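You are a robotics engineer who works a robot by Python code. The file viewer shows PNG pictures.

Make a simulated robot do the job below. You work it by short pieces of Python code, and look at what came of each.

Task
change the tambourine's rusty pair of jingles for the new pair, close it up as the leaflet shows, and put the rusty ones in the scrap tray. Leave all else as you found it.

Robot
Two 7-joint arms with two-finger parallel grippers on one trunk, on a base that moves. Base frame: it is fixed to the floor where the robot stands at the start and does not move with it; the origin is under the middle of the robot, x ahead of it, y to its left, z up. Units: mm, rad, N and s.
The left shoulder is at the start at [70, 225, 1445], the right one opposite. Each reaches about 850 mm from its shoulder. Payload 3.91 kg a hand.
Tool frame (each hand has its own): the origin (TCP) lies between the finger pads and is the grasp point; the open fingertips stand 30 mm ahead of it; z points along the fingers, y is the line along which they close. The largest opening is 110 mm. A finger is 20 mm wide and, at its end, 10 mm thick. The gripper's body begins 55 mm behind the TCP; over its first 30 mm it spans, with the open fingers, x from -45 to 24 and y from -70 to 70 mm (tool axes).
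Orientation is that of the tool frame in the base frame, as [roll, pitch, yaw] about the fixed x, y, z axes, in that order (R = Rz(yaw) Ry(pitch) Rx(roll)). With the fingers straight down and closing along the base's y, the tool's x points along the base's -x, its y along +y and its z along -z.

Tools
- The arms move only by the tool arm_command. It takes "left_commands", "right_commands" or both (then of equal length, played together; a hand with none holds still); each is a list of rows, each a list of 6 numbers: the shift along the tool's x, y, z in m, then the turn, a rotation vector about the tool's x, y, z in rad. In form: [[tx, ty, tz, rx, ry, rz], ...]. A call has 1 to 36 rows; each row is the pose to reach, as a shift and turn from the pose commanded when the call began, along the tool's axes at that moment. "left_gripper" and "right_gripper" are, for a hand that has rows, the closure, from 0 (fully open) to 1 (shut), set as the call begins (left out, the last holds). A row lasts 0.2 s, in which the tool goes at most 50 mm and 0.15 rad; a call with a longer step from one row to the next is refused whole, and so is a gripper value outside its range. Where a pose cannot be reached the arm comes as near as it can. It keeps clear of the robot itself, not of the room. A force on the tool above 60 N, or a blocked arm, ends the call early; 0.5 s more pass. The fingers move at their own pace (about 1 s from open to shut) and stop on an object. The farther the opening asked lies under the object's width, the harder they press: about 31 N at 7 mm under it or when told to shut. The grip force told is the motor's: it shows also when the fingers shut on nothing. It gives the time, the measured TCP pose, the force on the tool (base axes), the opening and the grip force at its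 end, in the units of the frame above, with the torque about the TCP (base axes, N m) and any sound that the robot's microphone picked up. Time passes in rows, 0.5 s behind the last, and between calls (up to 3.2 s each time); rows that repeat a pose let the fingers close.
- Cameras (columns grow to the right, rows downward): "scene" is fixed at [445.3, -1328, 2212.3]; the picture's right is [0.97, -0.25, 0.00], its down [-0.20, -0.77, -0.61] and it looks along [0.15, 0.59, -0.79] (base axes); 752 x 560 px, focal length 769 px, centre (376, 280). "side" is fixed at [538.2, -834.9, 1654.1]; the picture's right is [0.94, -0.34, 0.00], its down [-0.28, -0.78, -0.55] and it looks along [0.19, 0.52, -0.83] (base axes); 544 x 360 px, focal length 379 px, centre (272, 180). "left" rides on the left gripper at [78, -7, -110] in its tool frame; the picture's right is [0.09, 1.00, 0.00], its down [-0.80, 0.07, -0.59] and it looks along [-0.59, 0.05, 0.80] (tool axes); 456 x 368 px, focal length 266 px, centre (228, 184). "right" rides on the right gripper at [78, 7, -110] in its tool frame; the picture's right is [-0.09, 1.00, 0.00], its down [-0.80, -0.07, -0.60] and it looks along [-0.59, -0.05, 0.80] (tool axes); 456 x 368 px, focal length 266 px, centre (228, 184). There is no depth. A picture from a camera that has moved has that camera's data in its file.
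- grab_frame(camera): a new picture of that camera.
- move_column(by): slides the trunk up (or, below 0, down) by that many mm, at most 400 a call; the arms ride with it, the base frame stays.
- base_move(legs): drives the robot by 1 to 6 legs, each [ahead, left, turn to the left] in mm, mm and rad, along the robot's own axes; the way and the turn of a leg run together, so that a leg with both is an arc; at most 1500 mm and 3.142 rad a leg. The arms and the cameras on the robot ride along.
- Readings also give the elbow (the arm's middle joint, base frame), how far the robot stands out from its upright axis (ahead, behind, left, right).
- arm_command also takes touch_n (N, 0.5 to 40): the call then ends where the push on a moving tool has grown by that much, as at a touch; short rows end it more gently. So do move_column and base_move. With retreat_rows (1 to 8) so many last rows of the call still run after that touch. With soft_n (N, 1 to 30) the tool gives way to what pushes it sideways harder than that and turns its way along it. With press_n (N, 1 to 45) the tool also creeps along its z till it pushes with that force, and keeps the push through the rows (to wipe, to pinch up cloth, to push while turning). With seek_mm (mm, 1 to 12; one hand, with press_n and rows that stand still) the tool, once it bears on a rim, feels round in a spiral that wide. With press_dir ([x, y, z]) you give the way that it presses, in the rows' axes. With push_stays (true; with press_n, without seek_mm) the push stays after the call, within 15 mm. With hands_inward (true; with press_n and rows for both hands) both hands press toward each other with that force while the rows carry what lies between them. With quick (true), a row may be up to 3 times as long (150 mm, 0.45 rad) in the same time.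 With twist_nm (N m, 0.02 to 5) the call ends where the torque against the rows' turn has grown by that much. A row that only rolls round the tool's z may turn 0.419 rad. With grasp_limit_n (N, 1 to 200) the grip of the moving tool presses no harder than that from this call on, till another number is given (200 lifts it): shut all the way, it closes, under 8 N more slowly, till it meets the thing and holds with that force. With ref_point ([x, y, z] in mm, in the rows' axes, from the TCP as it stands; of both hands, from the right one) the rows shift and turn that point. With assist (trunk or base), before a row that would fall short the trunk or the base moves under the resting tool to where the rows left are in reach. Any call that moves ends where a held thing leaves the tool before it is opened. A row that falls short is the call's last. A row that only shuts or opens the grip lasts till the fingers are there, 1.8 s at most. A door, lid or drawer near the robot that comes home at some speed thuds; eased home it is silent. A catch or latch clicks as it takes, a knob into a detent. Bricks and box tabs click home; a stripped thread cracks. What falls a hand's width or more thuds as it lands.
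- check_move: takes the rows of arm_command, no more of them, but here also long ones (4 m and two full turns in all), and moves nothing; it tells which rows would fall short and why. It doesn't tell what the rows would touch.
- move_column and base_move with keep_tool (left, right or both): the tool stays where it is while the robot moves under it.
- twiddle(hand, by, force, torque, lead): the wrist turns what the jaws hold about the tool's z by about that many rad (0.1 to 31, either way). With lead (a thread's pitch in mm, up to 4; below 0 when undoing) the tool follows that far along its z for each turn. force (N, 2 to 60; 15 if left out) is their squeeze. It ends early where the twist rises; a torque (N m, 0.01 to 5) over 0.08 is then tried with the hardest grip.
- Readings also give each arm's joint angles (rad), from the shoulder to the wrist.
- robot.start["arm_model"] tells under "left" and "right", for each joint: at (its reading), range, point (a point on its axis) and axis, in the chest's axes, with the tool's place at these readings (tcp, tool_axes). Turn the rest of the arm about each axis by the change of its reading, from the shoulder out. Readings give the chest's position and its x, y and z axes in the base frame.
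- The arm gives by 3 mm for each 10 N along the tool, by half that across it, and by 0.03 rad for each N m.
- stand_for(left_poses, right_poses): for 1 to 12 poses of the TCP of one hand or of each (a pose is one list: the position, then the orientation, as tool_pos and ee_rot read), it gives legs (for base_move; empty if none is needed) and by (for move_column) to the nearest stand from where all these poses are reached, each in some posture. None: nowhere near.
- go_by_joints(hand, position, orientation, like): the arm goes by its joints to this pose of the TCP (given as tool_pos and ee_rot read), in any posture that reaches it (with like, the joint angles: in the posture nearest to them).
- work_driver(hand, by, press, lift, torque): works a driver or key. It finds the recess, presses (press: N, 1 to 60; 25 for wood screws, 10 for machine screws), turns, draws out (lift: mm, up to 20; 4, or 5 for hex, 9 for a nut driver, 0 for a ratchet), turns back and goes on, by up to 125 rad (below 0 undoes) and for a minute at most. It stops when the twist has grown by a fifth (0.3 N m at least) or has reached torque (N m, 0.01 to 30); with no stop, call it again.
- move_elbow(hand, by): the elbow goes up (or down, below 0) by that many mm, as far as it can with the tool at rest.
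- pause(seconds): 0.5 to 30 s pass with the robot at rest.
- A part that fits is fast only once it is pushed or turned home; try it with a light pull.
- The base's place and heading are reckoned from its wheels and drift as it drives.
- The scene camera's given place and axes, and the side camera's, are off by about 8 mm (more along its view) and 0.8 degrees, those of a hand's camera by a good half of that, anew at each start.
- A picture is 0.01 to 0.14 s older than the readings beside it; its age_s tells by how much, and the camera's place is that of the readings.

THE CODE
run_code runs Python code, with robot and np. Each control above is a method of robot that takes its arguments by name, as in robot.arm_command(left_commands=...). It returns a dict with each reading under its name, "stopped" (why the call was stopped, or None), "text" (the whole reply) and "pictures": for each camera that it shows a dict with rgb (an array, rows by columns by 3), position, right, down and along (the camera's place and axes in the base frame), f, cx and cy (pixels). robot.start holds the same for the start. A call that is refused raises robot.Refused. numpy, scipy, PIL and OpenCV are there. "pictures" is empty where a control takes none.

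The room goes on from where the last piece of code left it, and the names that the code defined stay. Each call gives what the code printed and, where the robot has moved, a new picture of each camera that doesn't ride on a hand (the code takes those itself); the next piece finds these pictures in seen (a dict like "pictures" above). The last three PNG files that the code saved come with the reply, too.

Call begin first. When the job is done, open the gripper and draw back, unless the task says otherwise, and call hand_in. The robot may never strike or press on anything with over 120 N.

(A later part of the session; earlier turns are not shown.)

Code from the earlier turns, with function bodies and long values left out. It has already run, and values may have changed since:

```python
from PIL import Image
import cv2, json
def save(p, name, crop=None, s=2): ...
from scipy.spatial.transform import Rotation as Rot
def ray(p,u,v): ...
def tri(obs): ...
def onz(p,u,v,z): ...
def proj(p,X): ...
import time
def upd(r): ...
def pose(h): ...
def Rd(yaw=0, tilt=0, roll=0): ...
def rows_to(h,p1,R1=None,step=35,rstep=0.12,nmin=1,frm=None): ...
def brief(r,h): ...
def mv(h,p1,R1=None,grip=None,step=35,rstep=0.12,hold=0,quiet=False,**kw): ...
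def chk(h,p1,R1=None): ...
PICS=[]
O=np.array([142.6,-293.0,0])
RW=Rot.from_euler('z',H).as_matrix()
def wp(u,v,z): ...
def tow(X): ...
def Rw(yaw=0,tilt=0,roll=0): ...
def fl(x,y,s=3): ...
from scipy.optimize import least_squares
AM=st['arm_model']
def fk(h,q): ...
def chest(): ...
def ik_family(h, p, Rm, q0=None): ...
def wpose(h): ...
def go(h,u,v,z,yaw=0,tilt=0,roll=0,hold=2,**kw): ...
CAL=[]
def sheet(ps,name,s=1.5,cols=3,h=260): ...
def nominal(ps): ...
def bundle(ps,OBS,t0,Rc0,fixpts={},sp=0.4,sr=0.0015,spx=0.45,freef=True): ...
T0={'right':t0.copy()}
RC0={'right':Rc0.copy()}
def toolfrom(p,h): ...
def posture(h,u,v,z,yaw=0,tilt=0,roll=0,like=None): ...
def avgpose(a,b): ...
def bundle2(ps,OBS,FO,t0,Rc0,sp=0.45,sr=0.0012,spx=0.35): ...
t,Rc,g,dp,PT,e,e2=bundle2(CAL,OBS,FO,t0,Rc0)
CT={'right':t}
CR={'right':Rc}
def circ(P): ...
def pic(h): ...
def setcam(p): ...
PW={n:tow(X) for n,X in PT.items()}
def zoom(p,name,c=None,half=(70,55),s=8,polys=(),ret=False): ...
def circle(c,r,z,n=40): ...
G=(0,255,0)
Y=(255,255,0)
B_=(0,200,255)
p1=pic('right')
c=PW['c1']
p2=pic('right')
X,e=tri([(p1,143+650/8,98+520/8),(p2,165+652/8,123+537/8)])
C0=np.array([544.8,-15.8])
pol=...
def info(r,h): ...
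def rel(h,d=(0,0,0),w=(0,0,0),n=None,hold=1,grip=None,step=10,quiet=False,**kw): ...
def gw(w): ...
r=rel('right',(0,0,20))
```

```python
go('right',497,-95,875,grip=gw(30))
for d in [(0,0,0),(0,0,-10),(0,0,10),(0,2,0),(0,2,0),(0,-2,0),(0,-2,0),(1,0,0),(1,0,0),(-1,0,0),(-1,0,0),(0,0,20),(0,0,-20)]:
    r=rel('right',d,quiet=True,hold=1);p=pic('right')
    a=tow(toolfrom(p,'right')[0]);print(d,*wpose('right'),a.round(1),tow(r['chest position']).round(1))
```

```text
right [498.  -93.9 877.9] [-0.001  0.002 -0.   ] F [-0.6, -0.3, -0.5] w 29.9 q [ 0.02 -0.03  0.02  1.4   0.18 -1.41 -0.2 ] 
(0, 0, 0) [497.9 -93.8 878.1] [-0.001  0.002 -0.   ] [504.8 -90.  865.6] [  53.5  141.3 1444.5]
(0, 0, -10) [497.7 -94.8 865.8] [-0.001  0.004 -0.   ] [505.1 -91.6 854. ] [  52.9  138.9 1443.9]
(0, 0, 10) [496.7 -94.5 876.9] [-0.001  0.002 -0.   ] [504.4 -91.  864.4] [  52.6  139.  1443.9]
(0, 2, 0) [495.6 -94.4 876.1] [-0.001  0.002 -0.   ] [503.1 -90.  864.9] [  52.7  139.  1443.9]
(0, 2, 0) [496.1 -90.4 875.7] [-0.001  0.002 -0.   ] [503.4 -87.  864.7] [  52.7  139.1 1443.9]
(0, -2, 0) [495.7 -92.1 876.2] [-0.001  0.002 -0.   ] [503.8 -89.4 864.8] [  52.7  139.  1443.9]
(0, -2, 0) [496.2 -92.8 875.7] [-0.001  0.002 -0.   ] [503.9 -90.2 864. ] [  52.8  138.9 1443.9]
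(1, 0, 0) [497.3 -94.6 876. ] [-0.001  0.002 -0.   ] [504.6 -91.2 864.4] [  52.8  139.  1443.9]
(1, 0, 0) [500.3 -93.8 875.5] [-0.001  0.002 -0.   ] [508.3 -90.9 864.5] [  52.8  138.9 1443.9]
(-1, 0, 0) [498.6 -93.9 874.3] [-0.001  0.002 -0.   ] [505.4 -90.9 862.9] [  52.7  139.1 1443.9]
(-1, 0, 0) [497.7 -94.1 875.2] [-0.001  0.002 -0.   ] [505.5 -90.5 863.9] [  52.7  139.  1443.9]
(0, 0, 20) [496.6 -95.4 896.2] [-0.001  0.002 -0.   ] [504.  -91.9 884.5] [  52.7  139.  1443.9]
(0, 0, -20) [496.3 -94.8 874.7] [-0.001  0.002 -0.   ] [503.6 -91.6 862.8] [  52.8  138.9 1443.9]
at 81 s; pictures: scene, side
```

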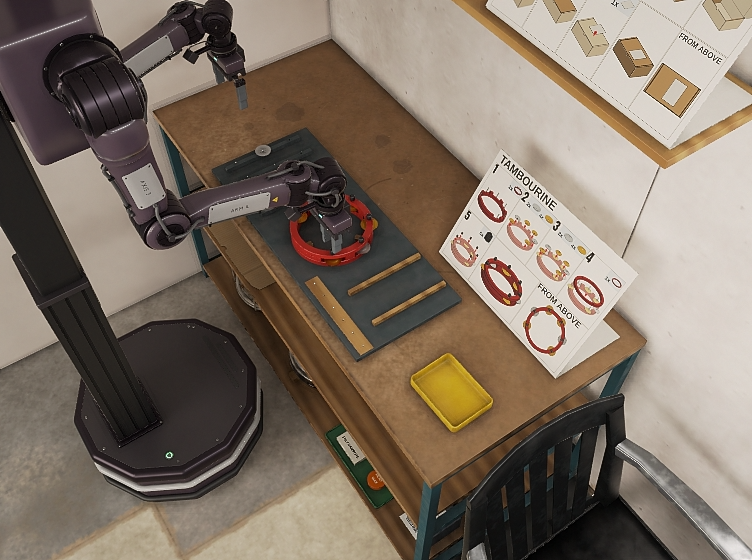

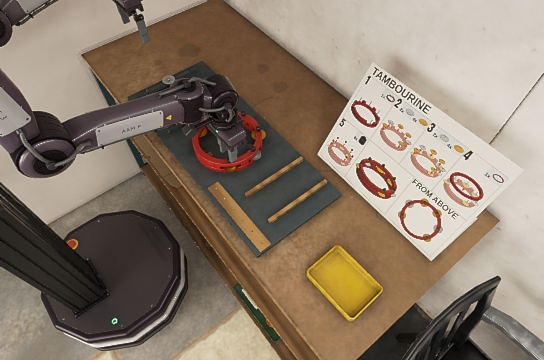

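```python
ps=PICS[-13:]
def rect(p,c,z,half=30,res=0.25):
    g=np.arange(-half,half,res);U,V=np.meshgrid(g,g,indexing='ij')
    P=(np.stack([U+c[0],V+c[1],np.full_like(U,z)],-1))@RW.T+O
    q=P-p['position'];zz=q@p['along'];x=p['cx']+p['f']*(q@p['right'])/zz-0.5;y=p['cy']+p['f']*(q@p['down'])/zz-0.5
    return cv2.remap(np.ascontiguousarray(p['rgb']),x.astype(np.float32),y.astype(np.float32),cv2.INTER_CUBIC)
ref=rect(ps[0],(494,-95),812,12)[...,0].astype(np.float32)
cum=np.zeros(3)
for p,d in zip(ps,[(0,0,0),(0,0,-10),(0,0,10),(0,2,0),(0,2,0),(0,-2,0),(0,-2,0),(1,0,0),(1,0,0),(-1,0,0),(-1,0,0),(0,0,20),(0,0,-20)]):
    cum+=d
    im=rect(p,(494,-95),812,17)[...,0].astype(np.float32)
    m=cv2.matchTemplate(im,ref,cv2.TM_CCOEFF_NORMED);i,j=np.unravel_index(m.argmax(),m.shape)
    sh=(np.array([i,j])-20)*0.25
    print(cum,'read',(tow(p['tool'][0])-tow(ps[0]['tool'][0])).round(1),'image err',sh,'true',(tow(p['tool'][0])-tow(ps[0]['tool'][0]))[:2].round(1)-sh,m.max().round(2))
```

```text
[0. 0. 0.] read [0. 0. 0.] image err [0. 0.] true [0. 0.] 1.0
[  0.   0. -10.] read [  0.4  -1.6 -11.6] image err [ 1.5 -0.5] true [-1.1 -1.1] 0.99
[0. 0. 0.] read [-0.4 -0.9 -1.2] image err [1.5  0.25] true [-1.9  -1.15] 1.0
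[0. 2. 0.] read [-1.7  0.  -0.7] image err [ 0.25 -0.75] true [-1.95  0.75] 1.0
[0. 4. 0.] read [-1.4  3.  -0.9] image err [ 1.25 -0.25] true [-2.65  3.25] 1.0
[0. 2. 0.] read [-0.9  0.6 -0.8] image err [ 1.5 -1. ] true [-2.4  1.6] 1.0
[0. 0. 0.] read [-0.8 -0.2 -1.5] image err [1.25 0.75] true [-2.05 -0.95] 0.99
[1. 0. 0.] read [-0.1 -1.2 -1.2] image err [ 1.25 -0.25] true [-1.35 -0.95] 1.0
[2. 0. 0.] read [ 3.5 -0.8 -1.1] image err [2.5 0. ] true [ 1.  -0.8] 1.0
[1. 0. 0.] read [ 0.6 -0.9 -2.7] image err [ 1.   -1.25] true [-0.4   0.35] 1.0
[0. 0. 0.] read [ 0.7 -0.5 -1.7] image err [ 2.25 -0.5 ] true [-1.55  0.  ] 1.0
[ 0.  0. 20.] read [-0.8 -1.8 18.9] image err [ 0.   -1.25] true [-0.8  -0.55] 0.99
[0. 0. 0.] read [-1.1 -1.6 -2.8] image err [1.25 0.25] true [-2.35 -1.85] 1.0
at 81 s; pictures: none, as the robot has not moved
```

```python
def toolfrom(p,h):
    q=p.get('nom',p)
    Rc_=np.array([q['right'],q['down'],q['along']]).T
    U,_,V=np.linalg.svd(Rc_);Rc_=U@V
    Rt=Rc_@RC0[h].T;return q['position']-Rt@T0[h],Rt
ZR=814.5   # ring top as the camera model sees it
def tipW(p,d=30):return tow(p['tool'][0]+p['tool'][1][:,2]*d)
def tcirc(p,r,zt,c=(0,0),n=24):return [tow(p['tool'][0]+p['tool'][1]@np.array([c[0]+r*np.cos(a),c[1]+r*np.sin(a),zt])) for a in np.linspace(0,2*np.pi,n,endpoint=False)]
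r=rel('right',np.array([497,-95,858])-wpose('right')[0],grip=gw(26))
p=pic('right');c=PW['c1']
print(tipW(p),zoom(p,'a.png',(222,150),half=(50,40),s=10,polys=[(circle(c,6.3,ZR),Y),(circle(c,6.3,ZR+10),Y),(circle(c,4,ZR+13),G)]))
```

```text
r [496.6 -94.8 857.2] [ 0.007  0.    -0.001] Fw [-0.7 -0.3  0.3] M [-0.02  0.02 -0.04] w 25.8 g 0.1 
[496.62072089 -94.60797508 827.90680321] (172, 110, 10)
at 82 s; pictures: scene, side, a.png
```

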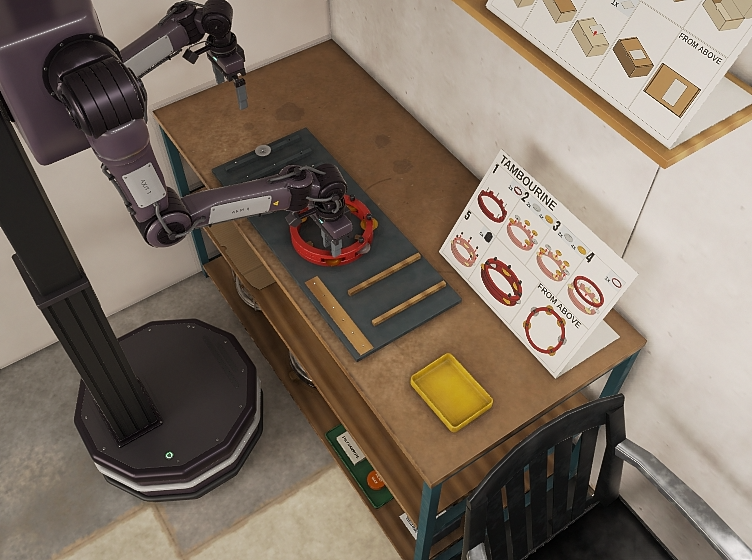

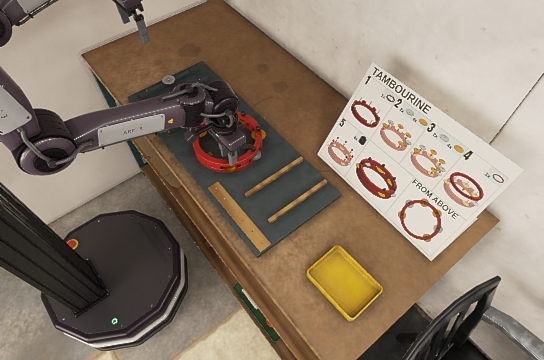

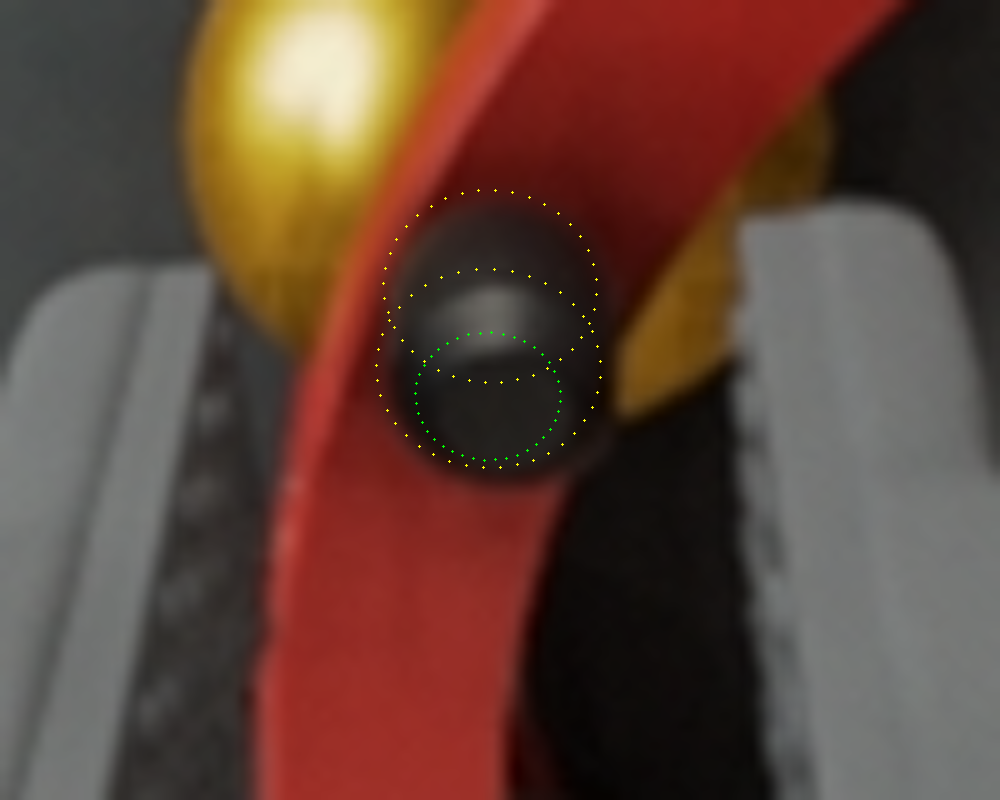

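```python
from scipy.spatial import ConvexHull
from scipy.ndimage import map_coordinates, gaussian_filter
def projs(p,PWs):
    q=(np.array(PWs,float)@RW.T+O)-p['position'];z=q@p['along']
    return np.c_[p['cx']+p['f']*(q@p['right'])/z,p['cy']+p['f']*(q@p['down'])/z]
def outline(uv,n=60):
    hv=uv[ConvexHull(uv).vertices];hv=np.vstack([hv,hv[:1]]);s=np.r_[0,np.cumsum(np.linalg.norm(np.diff(hv,axis=0),axis=1))]
    ss=np.linspace(0,s[-1],n,endpoint=False);o=np.c_[np.interp(ss,s,hv[:,0]),np.interp(ss,s,hv[:,1])]
    t=np.roll(o,-1,0)-np.roll(o,1,0);nn=np.c_[t[:,1],-t[:,0]];nn/=np.linalg.norm(nn,axis=1)[:,None]
    if ((o-o.mean(0))*nn).sum()<0:nn=-nn
    return o,nn
def samp(F,uv):return map_coordinates(F,[uv[...,1]-0.5,uv[...,0]-0.5],order=1,mode='nearest')
def capmodel(c,z):return circle(c,6.3,z)+circle(c,6.3,z+10.3)+circle(c,4,z+13)
def findcap(p,c,z,feat='red',rng=4,res=0.2):
    im=p['rgb'].astype(float)
    F=np.clip(im[...,0]-im[...,2],0,70) if feat=='red' else np.clip(im.mean(2),0,110)
    o,nn=outline(projs(p,capmodel(c,z)))
    m=projs(p,[(c[0],c[1],z+6),(c[0]+1,c[1],z+6),(c[0],c[1]+1,z+6)]);J=np.array([m[1]-m[0],m[2]-m[0]])
    g=np.arange(-rng,rng+1e-6,res);D=np.stack(np.meshgrid(g,g,indexing='ij'),-1).reshape(-1,2);sh=(D@J)[:,None,:]
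    sc_=(samp(F,o+nn*1.2+sh)-samp(F,o-nn*1.2+sh)).mean(1)-0.5*samp(F,(o+o.mean(0))/2+sh).mean(1)
    k=sc_.argmax();return np.array(c[:2])+D[k],sc_[k]
cc,s_=findcap(p,c,ZR);print(cc,s_)
d=np.r_[cc-tipW(p)[:2],845.3-tow(p['tool'][0])[2]];print(d)
r=rel('right',d,step=4)
p=pic('right');cc,s_=findcap(p,c,ZR);print(cc,s_,tipW(p))
i1=zoom(p,'',(222,150),half=(45,35),s=7,polys=[(capmodel(cc,ZR),Y)],ret=True)
r=rel('right',grip=1.0,hold=3)
r=upd(robot.pause(seconds=1));info(r,'right')
pg=pic('right');i2=zoom(pg,'',(222,150),half=(45,35),s=7,ret=True)
r=rel('right',(0,0,3),n=6,hold=0,touch_n=4)
r=upd(robot.pause(seconds=1));info(r,'right')
p=pic('right')
Image.fromarray(np.hstack([i1,i2])).save('a.png');sheet([pg,p],'b.png',s=2,cols=2)
```

```text
[497.80124809 -94.40497467] 33.102715432861984
[  1.1805272    0.20300042 -12.6060005 ]
r [498.3 -93.7 846.4] [ 0.007  0.    -0.001] Fw [-0.5 -0.9 -0.3] M [ 0.01 -0.    0.  ] w 25.8 g 0.0 
[497.80124809 -94.80497467] 24.412016624413106 [498.60358462 -93.73839403 816.25173993]
r [498.6 -94.1 845. ] [ 0.007  0.001 -0.001] Fw [-0.3 -0.6  0.7] M [0.01 0.01 0.01] w 12.5 g 31.3 
r [498.6 -94.1 845. ] [ 0.007  0.001 -0.001] Fw [-0.2 -0.2  0.2] M [-0.01  0.03  0.  ] w 12.5 g 30.8 
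r [498.2 -94.4 847.5] [ 0.006  0.003 -0.   ] Fw [-0.1  0.1 -2.2] M [-0.05  0.03 -0.02] w 12.5 g 31.2 
r [498.2 -94.3 847.4] [ 0.006  0.003 -0.   ] Fw [-1.  -1.2 -2.9] M [-0.05  0.04  0.02] w 12.5 g 31.6
at 88 s; pictures: scene, side, a.png, b.png
```

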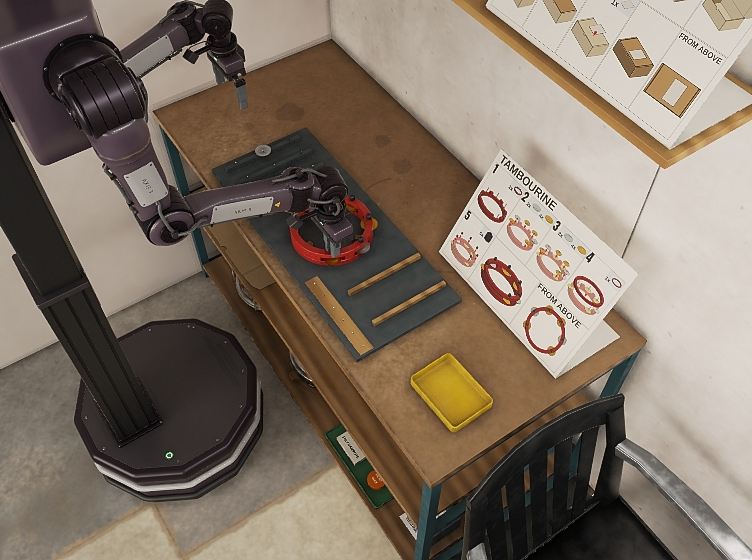

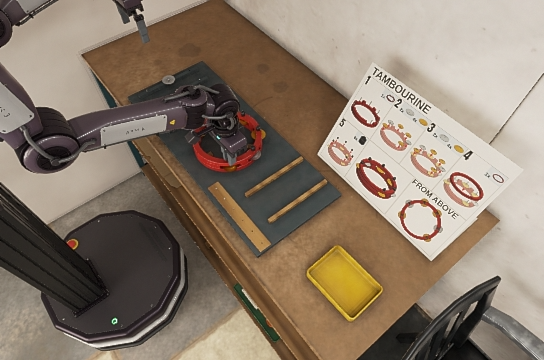

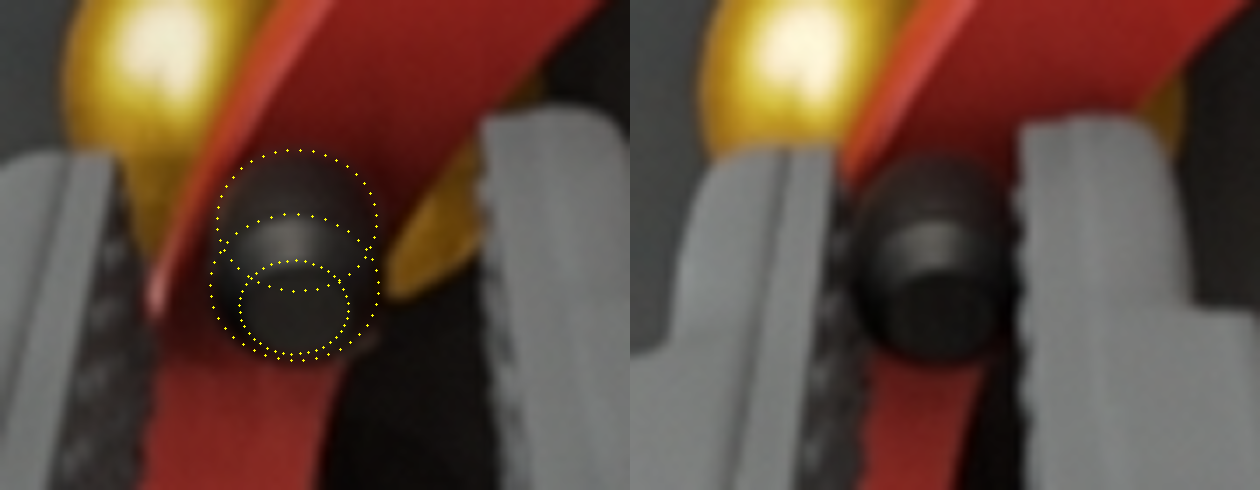

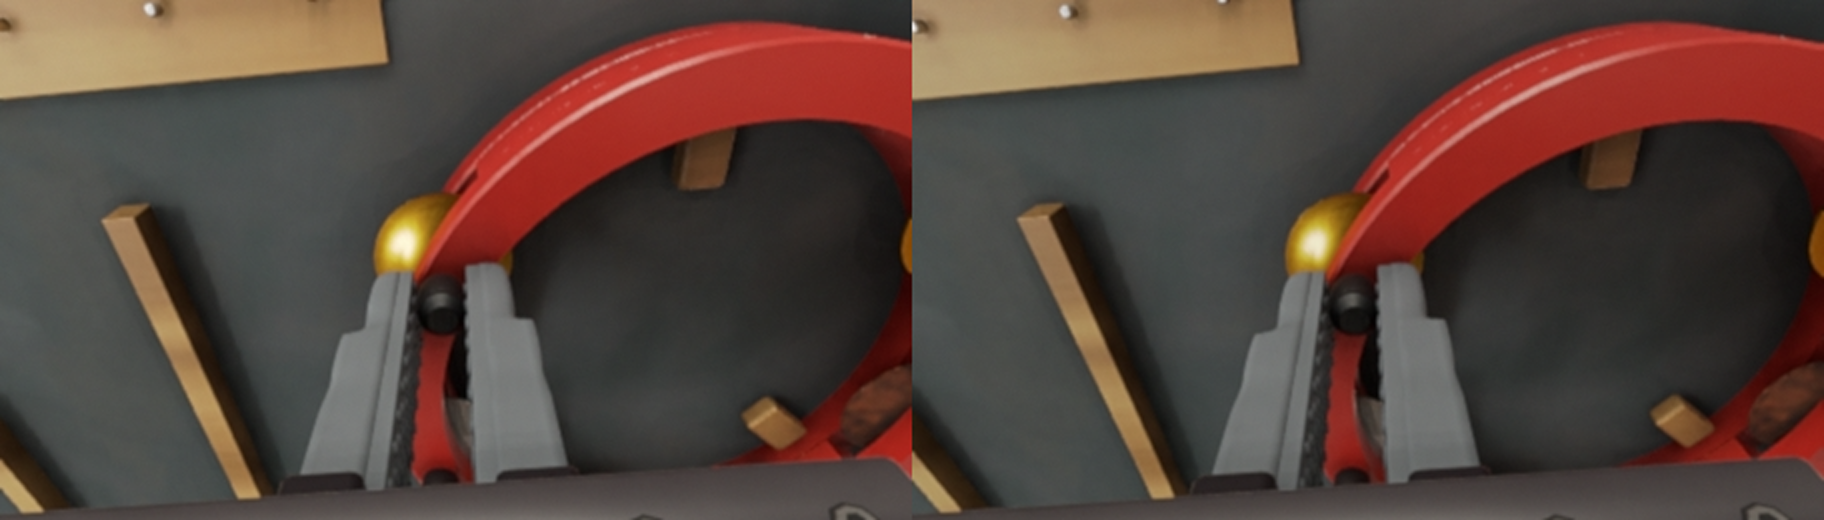

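```python
r=rel('right',(0,0,4),n=8,hold=0,touch_n=6)
r=upd(robot.pause(seconds=1));info(r,'right')
p=pic('right')
sheet([pg,p],'b.png',s=2,cols=2)
df=np.abs(p['rgb'].astype(int)-pg['rgb']).clip(0,80).astype(np.uint8)*3
save(df[:260],'a.png',s=2)
```

```text
r [498.5 -93.6 851.8] [ 0.006  0.003 -0.   ] Fw [-1.   0.2 -2.5] M [-0.09  0.07  0.01] w 12.5 g 31.1 
r [498.5 -93.7 851.7] [ 0.006  0.003 -0.   ] Fw [ 0.5  0.6 -2.4] M [-0.07  0.04 -0.04] w 12.5 g 30.8
at 91 s; pictures: scene, side, b.png, a.png
```

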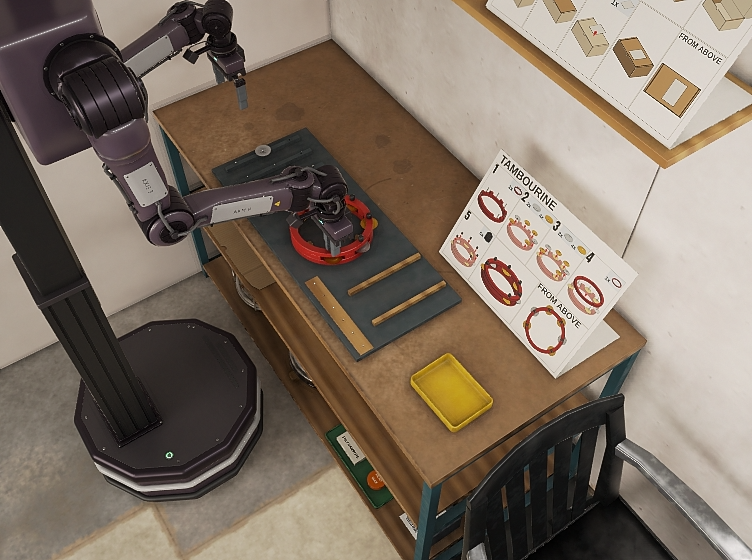

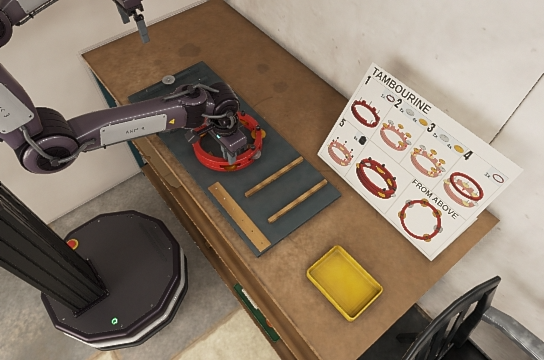

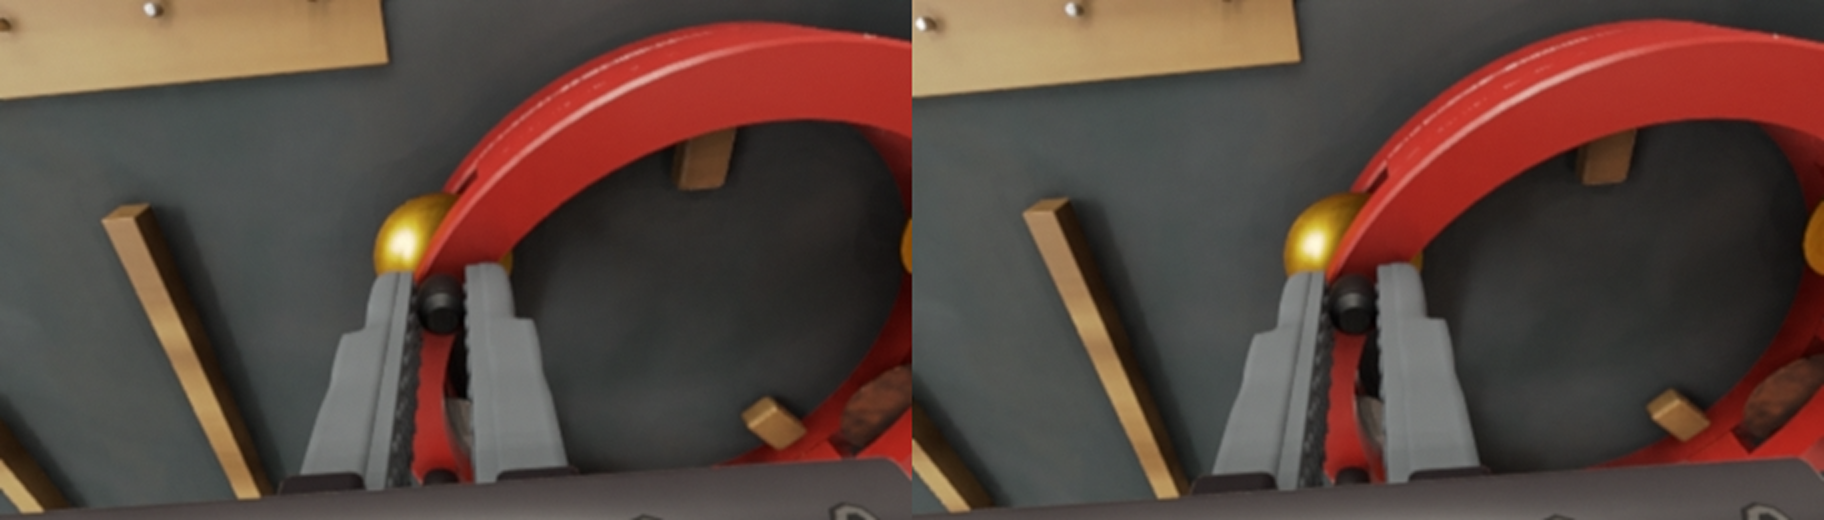

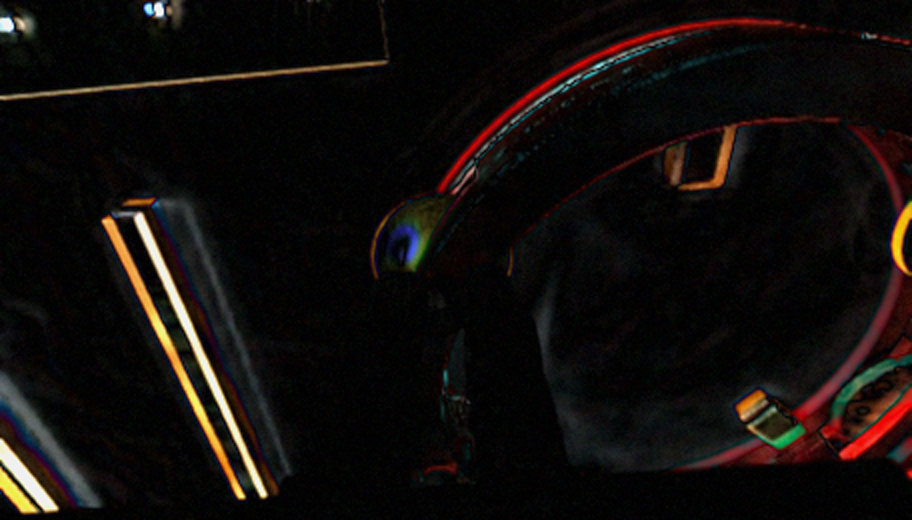

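```python
r=rel('right',(0,0,-7),n=10,hold=1)
r=upd(robot.pause(seconds=1));info(r,'right')
pa=pic('right')
r=rel('right',(0,0,0),w=(0,0,0.12),n=8,hold=0,twist_nm=0.1)
r=upd(robot.pause(seconds=1));info(r,'right')
pb=pic('right')
ia=rect(pa,C0,ZR,130,0.35);ib=rect(pb,C0,ZR,130,0.35)
Image.fromarray(np.hstack([ia[::-1,::-1],ib[::-1,::-1]])).save('a.png')
```

```text
r [497.1 -96.7 845.4] [ 0.007  0.002 -0.001] Fw [-0.2 -0.3 -1.5] M [-0.01 -0.01  0.02] w 12.5 g 30.4 
r [497.4 -96.5 845.4] [ 0.007  0.002 -0.001] Fw [ 0.  -1.4 -1.2] M [-0.03 -0.01 -0.03] w 12.5 g 30.7 
r [497.8 -95.9 845. ] [ 0.007 -0.001  0.116] Fw [ 0.1 -1.3 -1.1] M [-0.07  0.01  0.01] w 12.5 g 30.9 
r [497.8 -95.9 845. ] [ 0.007 -0.001  0.118] Fw [-0.7 -1.9 -0.5] M [-0.06  0.06  0.  ] w 12.5 g 31.4
at 97 s; pictures: scene, side, a.png
```

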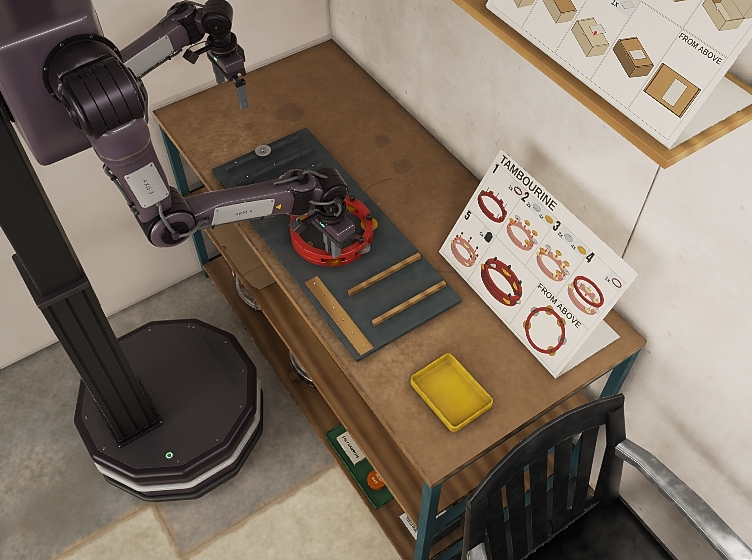

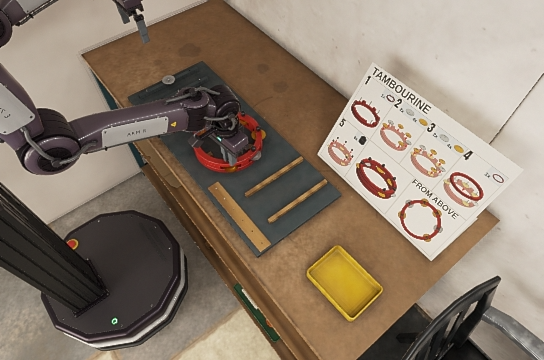

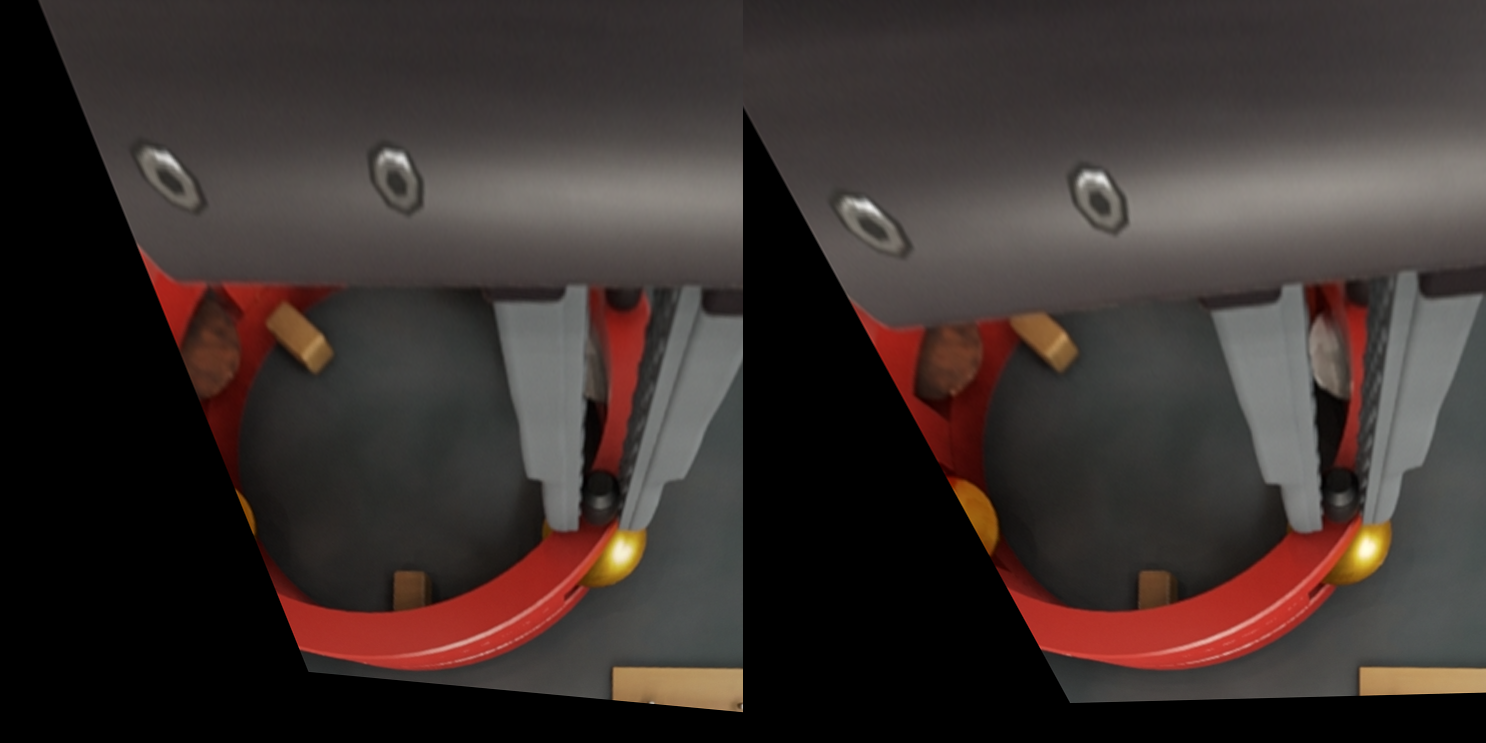

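```python
r=rel('right',(0,0.8,1.5),w=(0,0,1.3),n=14,hold=1,twist_nm=0.25)
r=upd(robot.pause(seconds=1));info(r,'right');print(r['right_joint angles'])
pb=pic('right')
i1=zoom(pa,'',(222,140),half=(50,45),s=7,ret=True);i2=zoom(pb,'',(222,140),half=(50,45),s=7,ret=True)
Image.fromarray(np.hstack([i1,i2])).save('a.png')
```

```text
r [497.8 -93.  846.6] [0.012 0.003 1.42 ] Fw [ 0.7  0.5 -2.7] M [ 0.04 -0.01 -0.03] w 12.5 g 30.9 
r [497.8 -93.2 846.7] [0.012 0.003 1.42 ] Fw [ 0.4  0.7 -2.4] M [ 0.    0.01 -0.02] w 12.5 g 31.3 
[0.086, 0.141, -0.047, 1.236, -0.529, -1.288, -0.876]
at 102 s; pictures: scene, side, a.png
```

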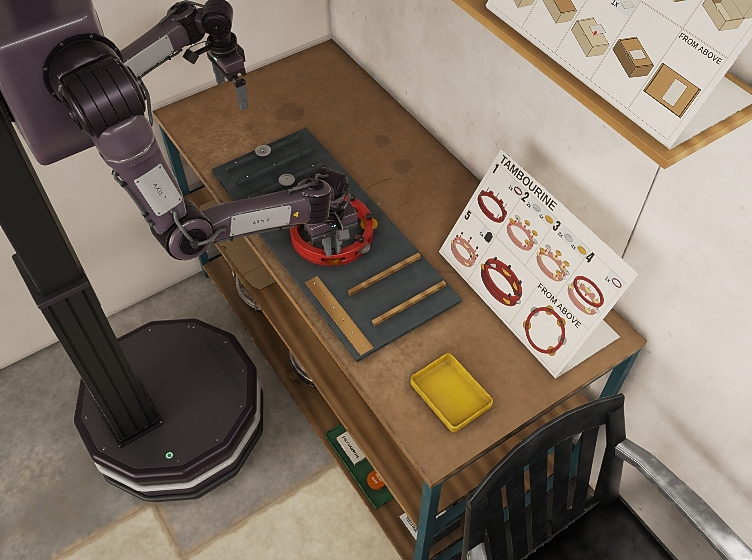

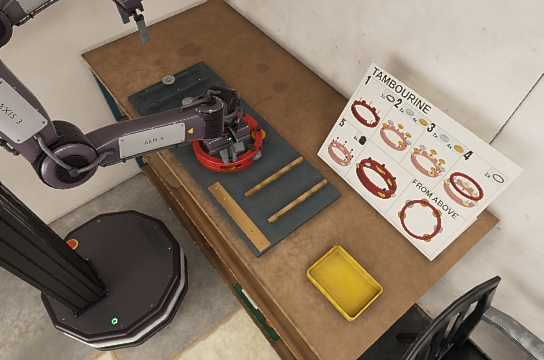

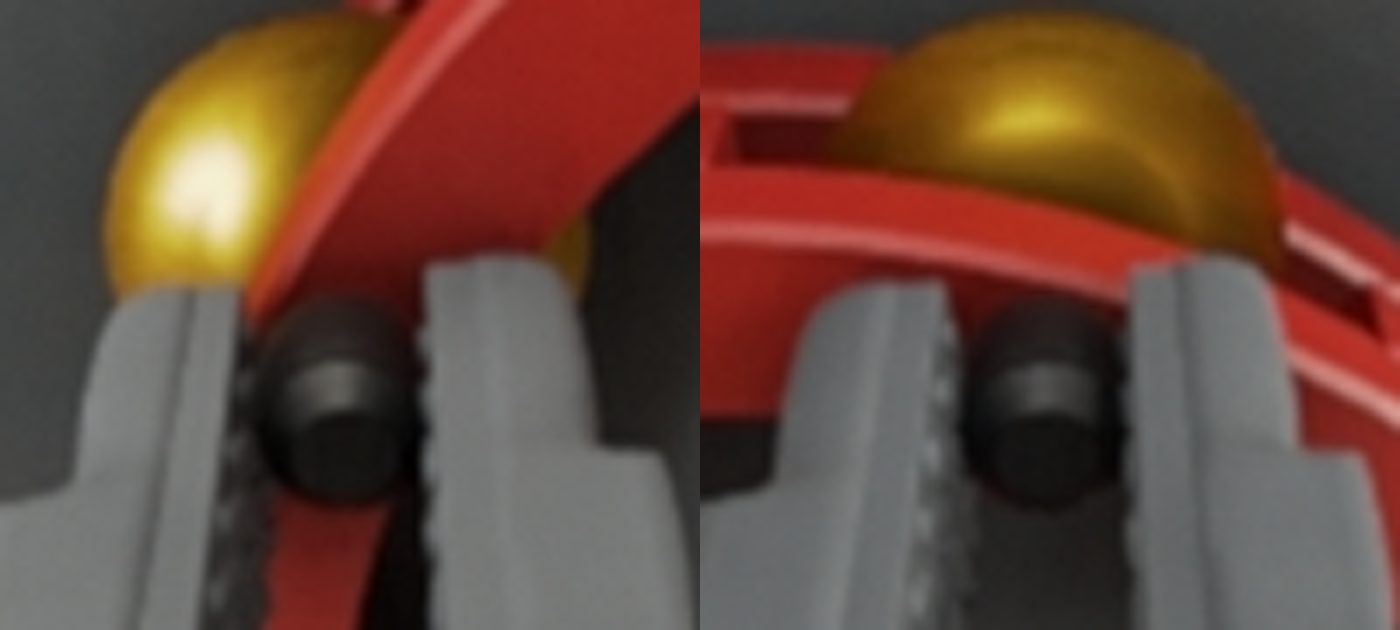

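```python
r=rel('right',(0,-0.8,-2.2),w=(0,0,-1.42),n=14,hold=1)
r=rel('right',grip=gw(26),hold=2)
r=rel('right',(0,0,40))
go('right',500,-60,930)
p=pic('right');sheet([p],'a.png',s=2,cols=1)
for i in range(1,7):
    n='c%d'%i;cc,s_=findcap(p,PW[n],ZR);print(n,(cc-PW[n][:2]).round(1),round(s_))
```

```text
r [496.  -94.3 845.2] [ 0.011 -0.001 -0.002] Fw [ 0.7 -0.7 -0.6] M [-0.03 -0.04  0.01] w 12.5 g 30.9 
r [497.  -95.4 845.1] [ 0.011  0.001 -0.002] Fw [ 0.4 -0.7  1.1] M [ 0.03  0.02 -0.01] w 26.6 g 0.1 
r [495.7 -94.1 885.7] [ 0.011  0.001 -0.002] Fw [-0.3  0.9 -0.4] M [ 0.02 -0.01  0.02] w 26.6 g 0.1 
right [499.3 -61.7 928.9] [-0.001  0.002 -0.003] F [0.2, -0.3, -0.2] w 26.6 q [-0.   -0.   -0.1   1.56  0.19 -1.56 -0.09] 
c1 [0.4 1.4] 36
c2 [2.8 3. ] 11
c3 [0.6 0.6] 26
c4 [0.8 1. ] 26
c5 [0.  0.6] 21
c6 [0.8 1. ] 31
at 109 s; pictures: scene, side, a.png
```

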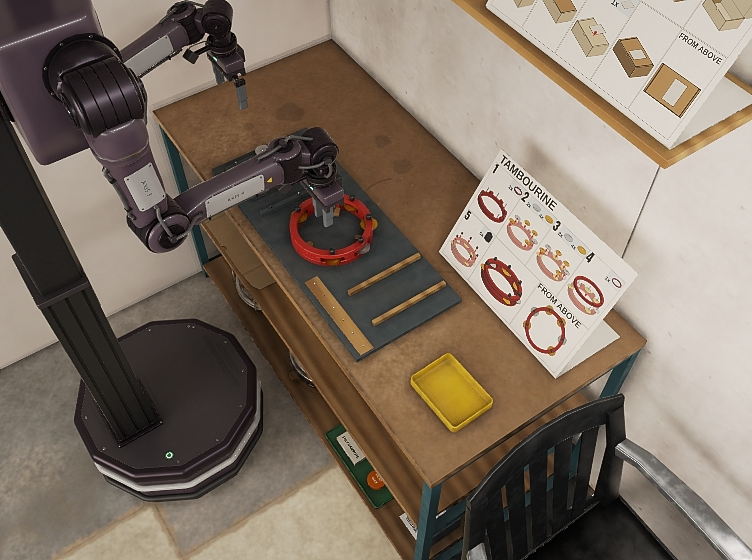

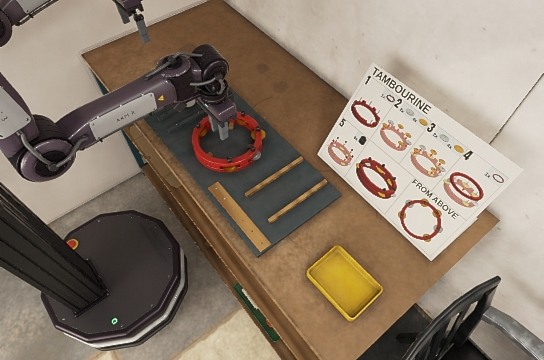

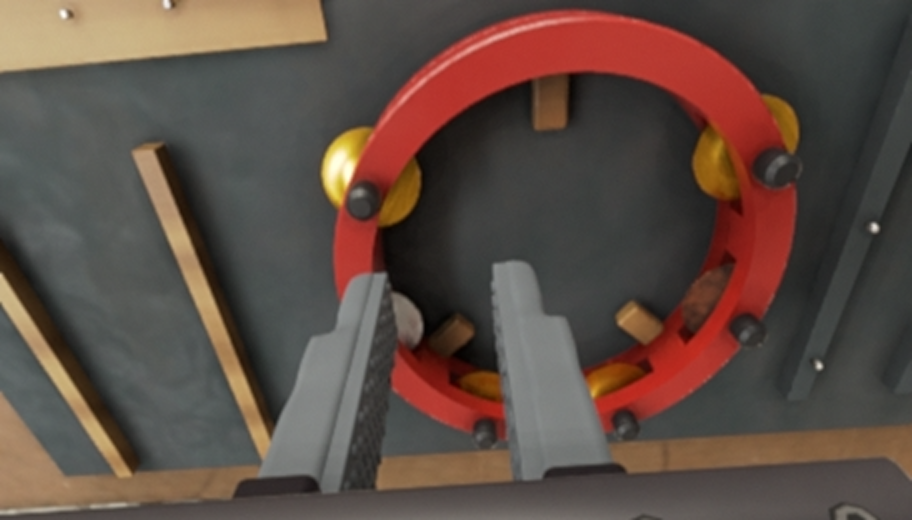

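```python
def Rpress(psi,tau,top):
    # psi: azimuth (W) from the tip toward the wrist; tau: lean from vertical; top: camera on the upper side
    z=-np.array([np.sin(tau)*np.cos(psi),np.sin(tau)*np.sin(psi),np.cos(tau)])
    x=np.array([np.cos(tau)*np.cos(psi),np.cos(tau)*np.sin(psi),-np.sin(tau)])*(-1 if top else 1)
    return np.array([x,np.cross(z,x),z]).T   # in W axes
def ik(h,pW,RWt,base=(53,140),zt=1444,seeds=None,j2=0.15,hd=0):
    m=AM[h];lo,hi=np.array(m['range']).T
    Rb=Rot.from_euler('z',hd).as_matrix()
    p=Rb.T@(np.array(pW)-[base[0],base[1],zt]);Rm=Rb.T@RWt;best=[]
    for q0 in (seeds or [[0.3,0.2,-0.3,1.3,0,-1.2,0],[0.3,0.3,-0.3,1.3,0,-1,2.5],[0.3,0.3,-0.3,1.3,0,-1,-2.5]]):
        def f(q):
            a,b,_=fk(h,q);return np.r_[a-p,200*Rot.from_matrix(b.T@Rm).as_rotvec(),0.8*(q[1]-j2),0.3*q[4]]
        s=least_squares(f,q0,bounds=(lo+0.05,hi-0.05),max_nfev=40)
        if np.linalg.norm(s.fun[:6])<1:best.append((s.cost,s.x))
    return min(best,key=lambda t:t[0])[1] if best else None
t_=time.time()
for nm,P,base in [('5-6',(536,76),(53,140)),('3-4',(637,-16),(53,80)),('1-2',(533,-108),(53,0))]:
  for top,tau in ((0,0.8),(1,1.1)):
    for psi in (90,120,150):
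        Rm=Rpress(np.radians(psi),tau,top);tcp=np.array([*P,822])-30*Rm[:,2]
        for zt in (1444,1344):
            q=ik('left',tcp,Rm,base,zt)
            print(nm,top,psi,zt,None if q is None else (q.round(2),fk('left',q)[2][3].round()))
print(time.time()-t_)
```

```text
5-6 0 90 1444 (array([ 0.67, -0.13,  0.11,  0.08, -0.78, -0.59, -1.08]), array([ 267.,  189., -220.]))
5-6 0 90 1344 (array([ 0.46,  0.08, -0.44,  0.93, -1.15, -0.44, -0.15]), array([ 217.,  242., -259.]))
5-6 0 120 1444 (array([ 0.48,  0.26, -1.24,  0.99, -0.27, -0.08,  0.52]), array([ 209.,  286., -257.]))
5-6 0 120 1344 (array([ 0.13,  0.17, -0.53,  1.39, -0.62, -0.54,  0.13]), array([ 123.,  265., -292.]))
5-6 0 150 1444 (array([ 0.22,  0.14, -1.07,  1.08,  0.19, -0.39,  0.49]), array([ 141.,  250., -290.]))
5-6 0 150 1344 (array([ 0.03,  0.15, -0.81,  1.51,  0.14, -0.65,  0.2 ]), array([  89.,  256., -298.]))
5-6 1 90 1444 None
5-6 1 90 1344 (array([ 0.87,  0.36, -1.68,  0.96, -0.31,  0.63, -2.52]), array([ 284.,  314., -187.]))
5-6 1 120 1444 (array([ 0.41,  0.22, -1.24,  0.8 , -0.08,  0.35, -2.68]), array([ 192.,  274., -268.]))
5-6 1 120 1344 (array([ 0.23,  0.38, -0.86,  1.32, -0.35,  0.01, -2.84]), array([ 143.,  322., -274.]))
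5-6 1 150 1444 (array([ 0.15,  0.07, -1.04,  0.89,  0.36,  0.07, -2.71]), array([ 121.,  231., -295.]))
5-6 1 150 1344 (array([ 0.02,  0.23, -0.93,  1.42,  0.3 , -0.22, -2.87]), array([  84.,  278., -295.]))
3-4 0 90 1444 None
3-4 0 90 1344 (array([ 0.89, -0.25,  0.58,  0.08, -0.35, -0.97, -1.47]), array([ 304.,  164., -172.]))
3-4 0 120 1444 None
3-4 0 120 1344 (array([ 0.91,  0.2 , -1.56,  0.95, -0.34, -0.02,  0.98]), array([ 301.,  267., -182.]))
3-4 0 150 1444 (array([ 0.68, -0.13, -1.6 ,  0.46,  0.05, -0.23,  1.19]), array([ 252.,  167., -229.]))
3-4 0 150 1344 (array([ 0.53,  0.12, -1.13,  1.1 , -0.05, -0.58,  0.76]), array([ 227.,  243., -253.]))
3-4 1 90 1444 None
3-4 1 90 1344 None
3-4 1 120 1444 None
3-4 1 120 1344 (array([ 0.65,  0.2 , -1.23,  0.86, -0.23,  0.21, -2.54]), array([ 251.,  268., -232.]))
3-4 1 150 1444 None
3-4 1 150 1344 (array([ 0.52,  0.15, -1.35,  1.03,  0.33, -0.27, -2.35]), array([ 218.,  251., -258.]))
1-2 0 90 1444 (array([ 0.8 , -0.11, -1.7 ,  0.32, -0.5 ,  0.53,  0.46]), array([ 277.,  172., -207.]))
1-2 0 90 1344 (array([ 0.52,  0.05, -0.62,  0.9 , -1.05, -0.35, -0.06]), array([ 230.,  230., -251.]))
1-2 0 120 1444 (array([ 0.61,  0.17, -1.52,  0.92, -0.15, -0.07,  0.75]), array([ 238.,  258., -244.]))
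1-2 0 120 1344 (array([ 0.19,  0.12, -0.65,  1.34, -0.52, -0.54,  0.15]), array([ 138.,  250., -291.]))
1-2 0 150 1444 (array([ 0.38,  0.07, -1.35,  0.97,  0.25, -0.44,  0.75]), array([ 181.,  227., -278.]))
1-2 0 150 1344 (array([ 0.23,  0.17, -1.1 ,  1.42,  0.22, -0.7 ,  0.46]), array([ 144.,  259., -288.]))
1-2 1 90 1444 None
1-2 1 90 1344 (array([ 0.87,  0.26, -1.69,  0.92, -0.28,  0.58, -2.48]), array([ 289.,  285., -192.]))
1-2 1 120 1444 (array([ 0.46,  0.12, -1.36,  0.72,  0.02,  0.32, -2.59]), array([ 202.,  242., -267.]))
1-2 1 120 1344 (array([ 0.26,  0.29, -0.92,  1.28, -0.3 , -0.04, -2.85]), array([ 152.,  296., -279.]))
1-2 1 150 1444 (array([ 0.22, -0.04, -1.19,  0.74,  0.46,  0.04, -2.6 ]), array([ 140.,  196., -290.]))
1-2 1 150 1344 (array([ 0.07,  0.13, -1.02,  1.33,  0.38, -0.24, -2.87]), array([  99.,  248., -298.]))
27.65978980064392
at 109 s; pictures: none, as the robot has not moved
```

```python
go('right',500,-150,1000)
r=posture('left',500,280,950,like=[0.1,0.0,-0.1,1.5,0,-1.55,0.1])
CL=[]
for a in [(500,230,930,0),(520,280,880,0),(540,240,880,-0.8),(550,260,890,-1.5),(530,240,880,0.6),(540,250,890,1.3)]:
    go('left',*a);CL.append(pic('left'))
sheet(CL[:4],'a.png',s=2,cols=2)
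FL=[]
for g in (0.5,0.85):
    r=upd(robot.arm_command(left_commands=[[0]*6]*2,left_gripper=g));p=pic('left');p['w']=r['left_width'];FL.append(p);print(p['w'])
sheet(CL[4:]+FL,'b.png',s=2,cols=2)
```

```text
right [ 498.9 -140.   995.4] [0.004 0.001 0.008] F [0.3, -0.3, 0.4] w 26.6 q [ 0.07  0.15 -0.13  1.66  0.86 -1.78 -0.74] ["right hand out of reach, approached as far as the arm can: row 4 (row 4: the arm would meet the robot's body; short by 8.0 mm and 0.0 rad)"]
left [500.7 280.  950.4] [-0.003  0.     0.001] [ 0.02 -0.01 -0.22  1.6  -0.01 -1.61  0.22] None
left [498.2 231.3 931.9] [0.001 0.004 0.001] F [-0.4, 0.2, 0.7] w 110.1 q [ 0.06 -0.02 -0.35  1.5   0.04 -1.56  0.31] 
left [520.4 279.7 879.5] [ 0.001 -0.006  0.001] F [-0.7, -0.4, 0.6] w 110.1 q [ 0.11 -0.02 -0.22  1.3  -0.01 -1.4   0.23] 
left [540.2 238.3 880.1] [ 0.001  0.008 -0.801] F [-0.4, 0.0, -0.2] w 110.1 q [ 0.26 -0.   -0.3   1.13 -0.36 -1.37 -0.15] 
left [550.3 260.8 888.5] [ 1.000e-03 -7.000e-03 -1.498e+00] F [0.3, 0.1, 0.0] w 110.1 q [ 0.33  0.07 -0.29  1.09 -0.73 -1.32 -0.53] 
left [528.9 240.6 879.7] [0.002 0.002 0.591] F [0.0, -1.2, 0.0] w 110.1 q [ 0.18 -0.11 -0.28  1.19  0.31 -1.38  0.59] 
left [541.  248.3 890.1] [ 0.002 -0.002  1.31 ] F [-0.5, 0.1, 0.4] w 110.1 q [ 0.21 -0.15 -0.25  1.17  0.52 -1.39  1.08] 
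55.3
16.3
at 127 s; pictures: scene, side, a.png, b.png
```

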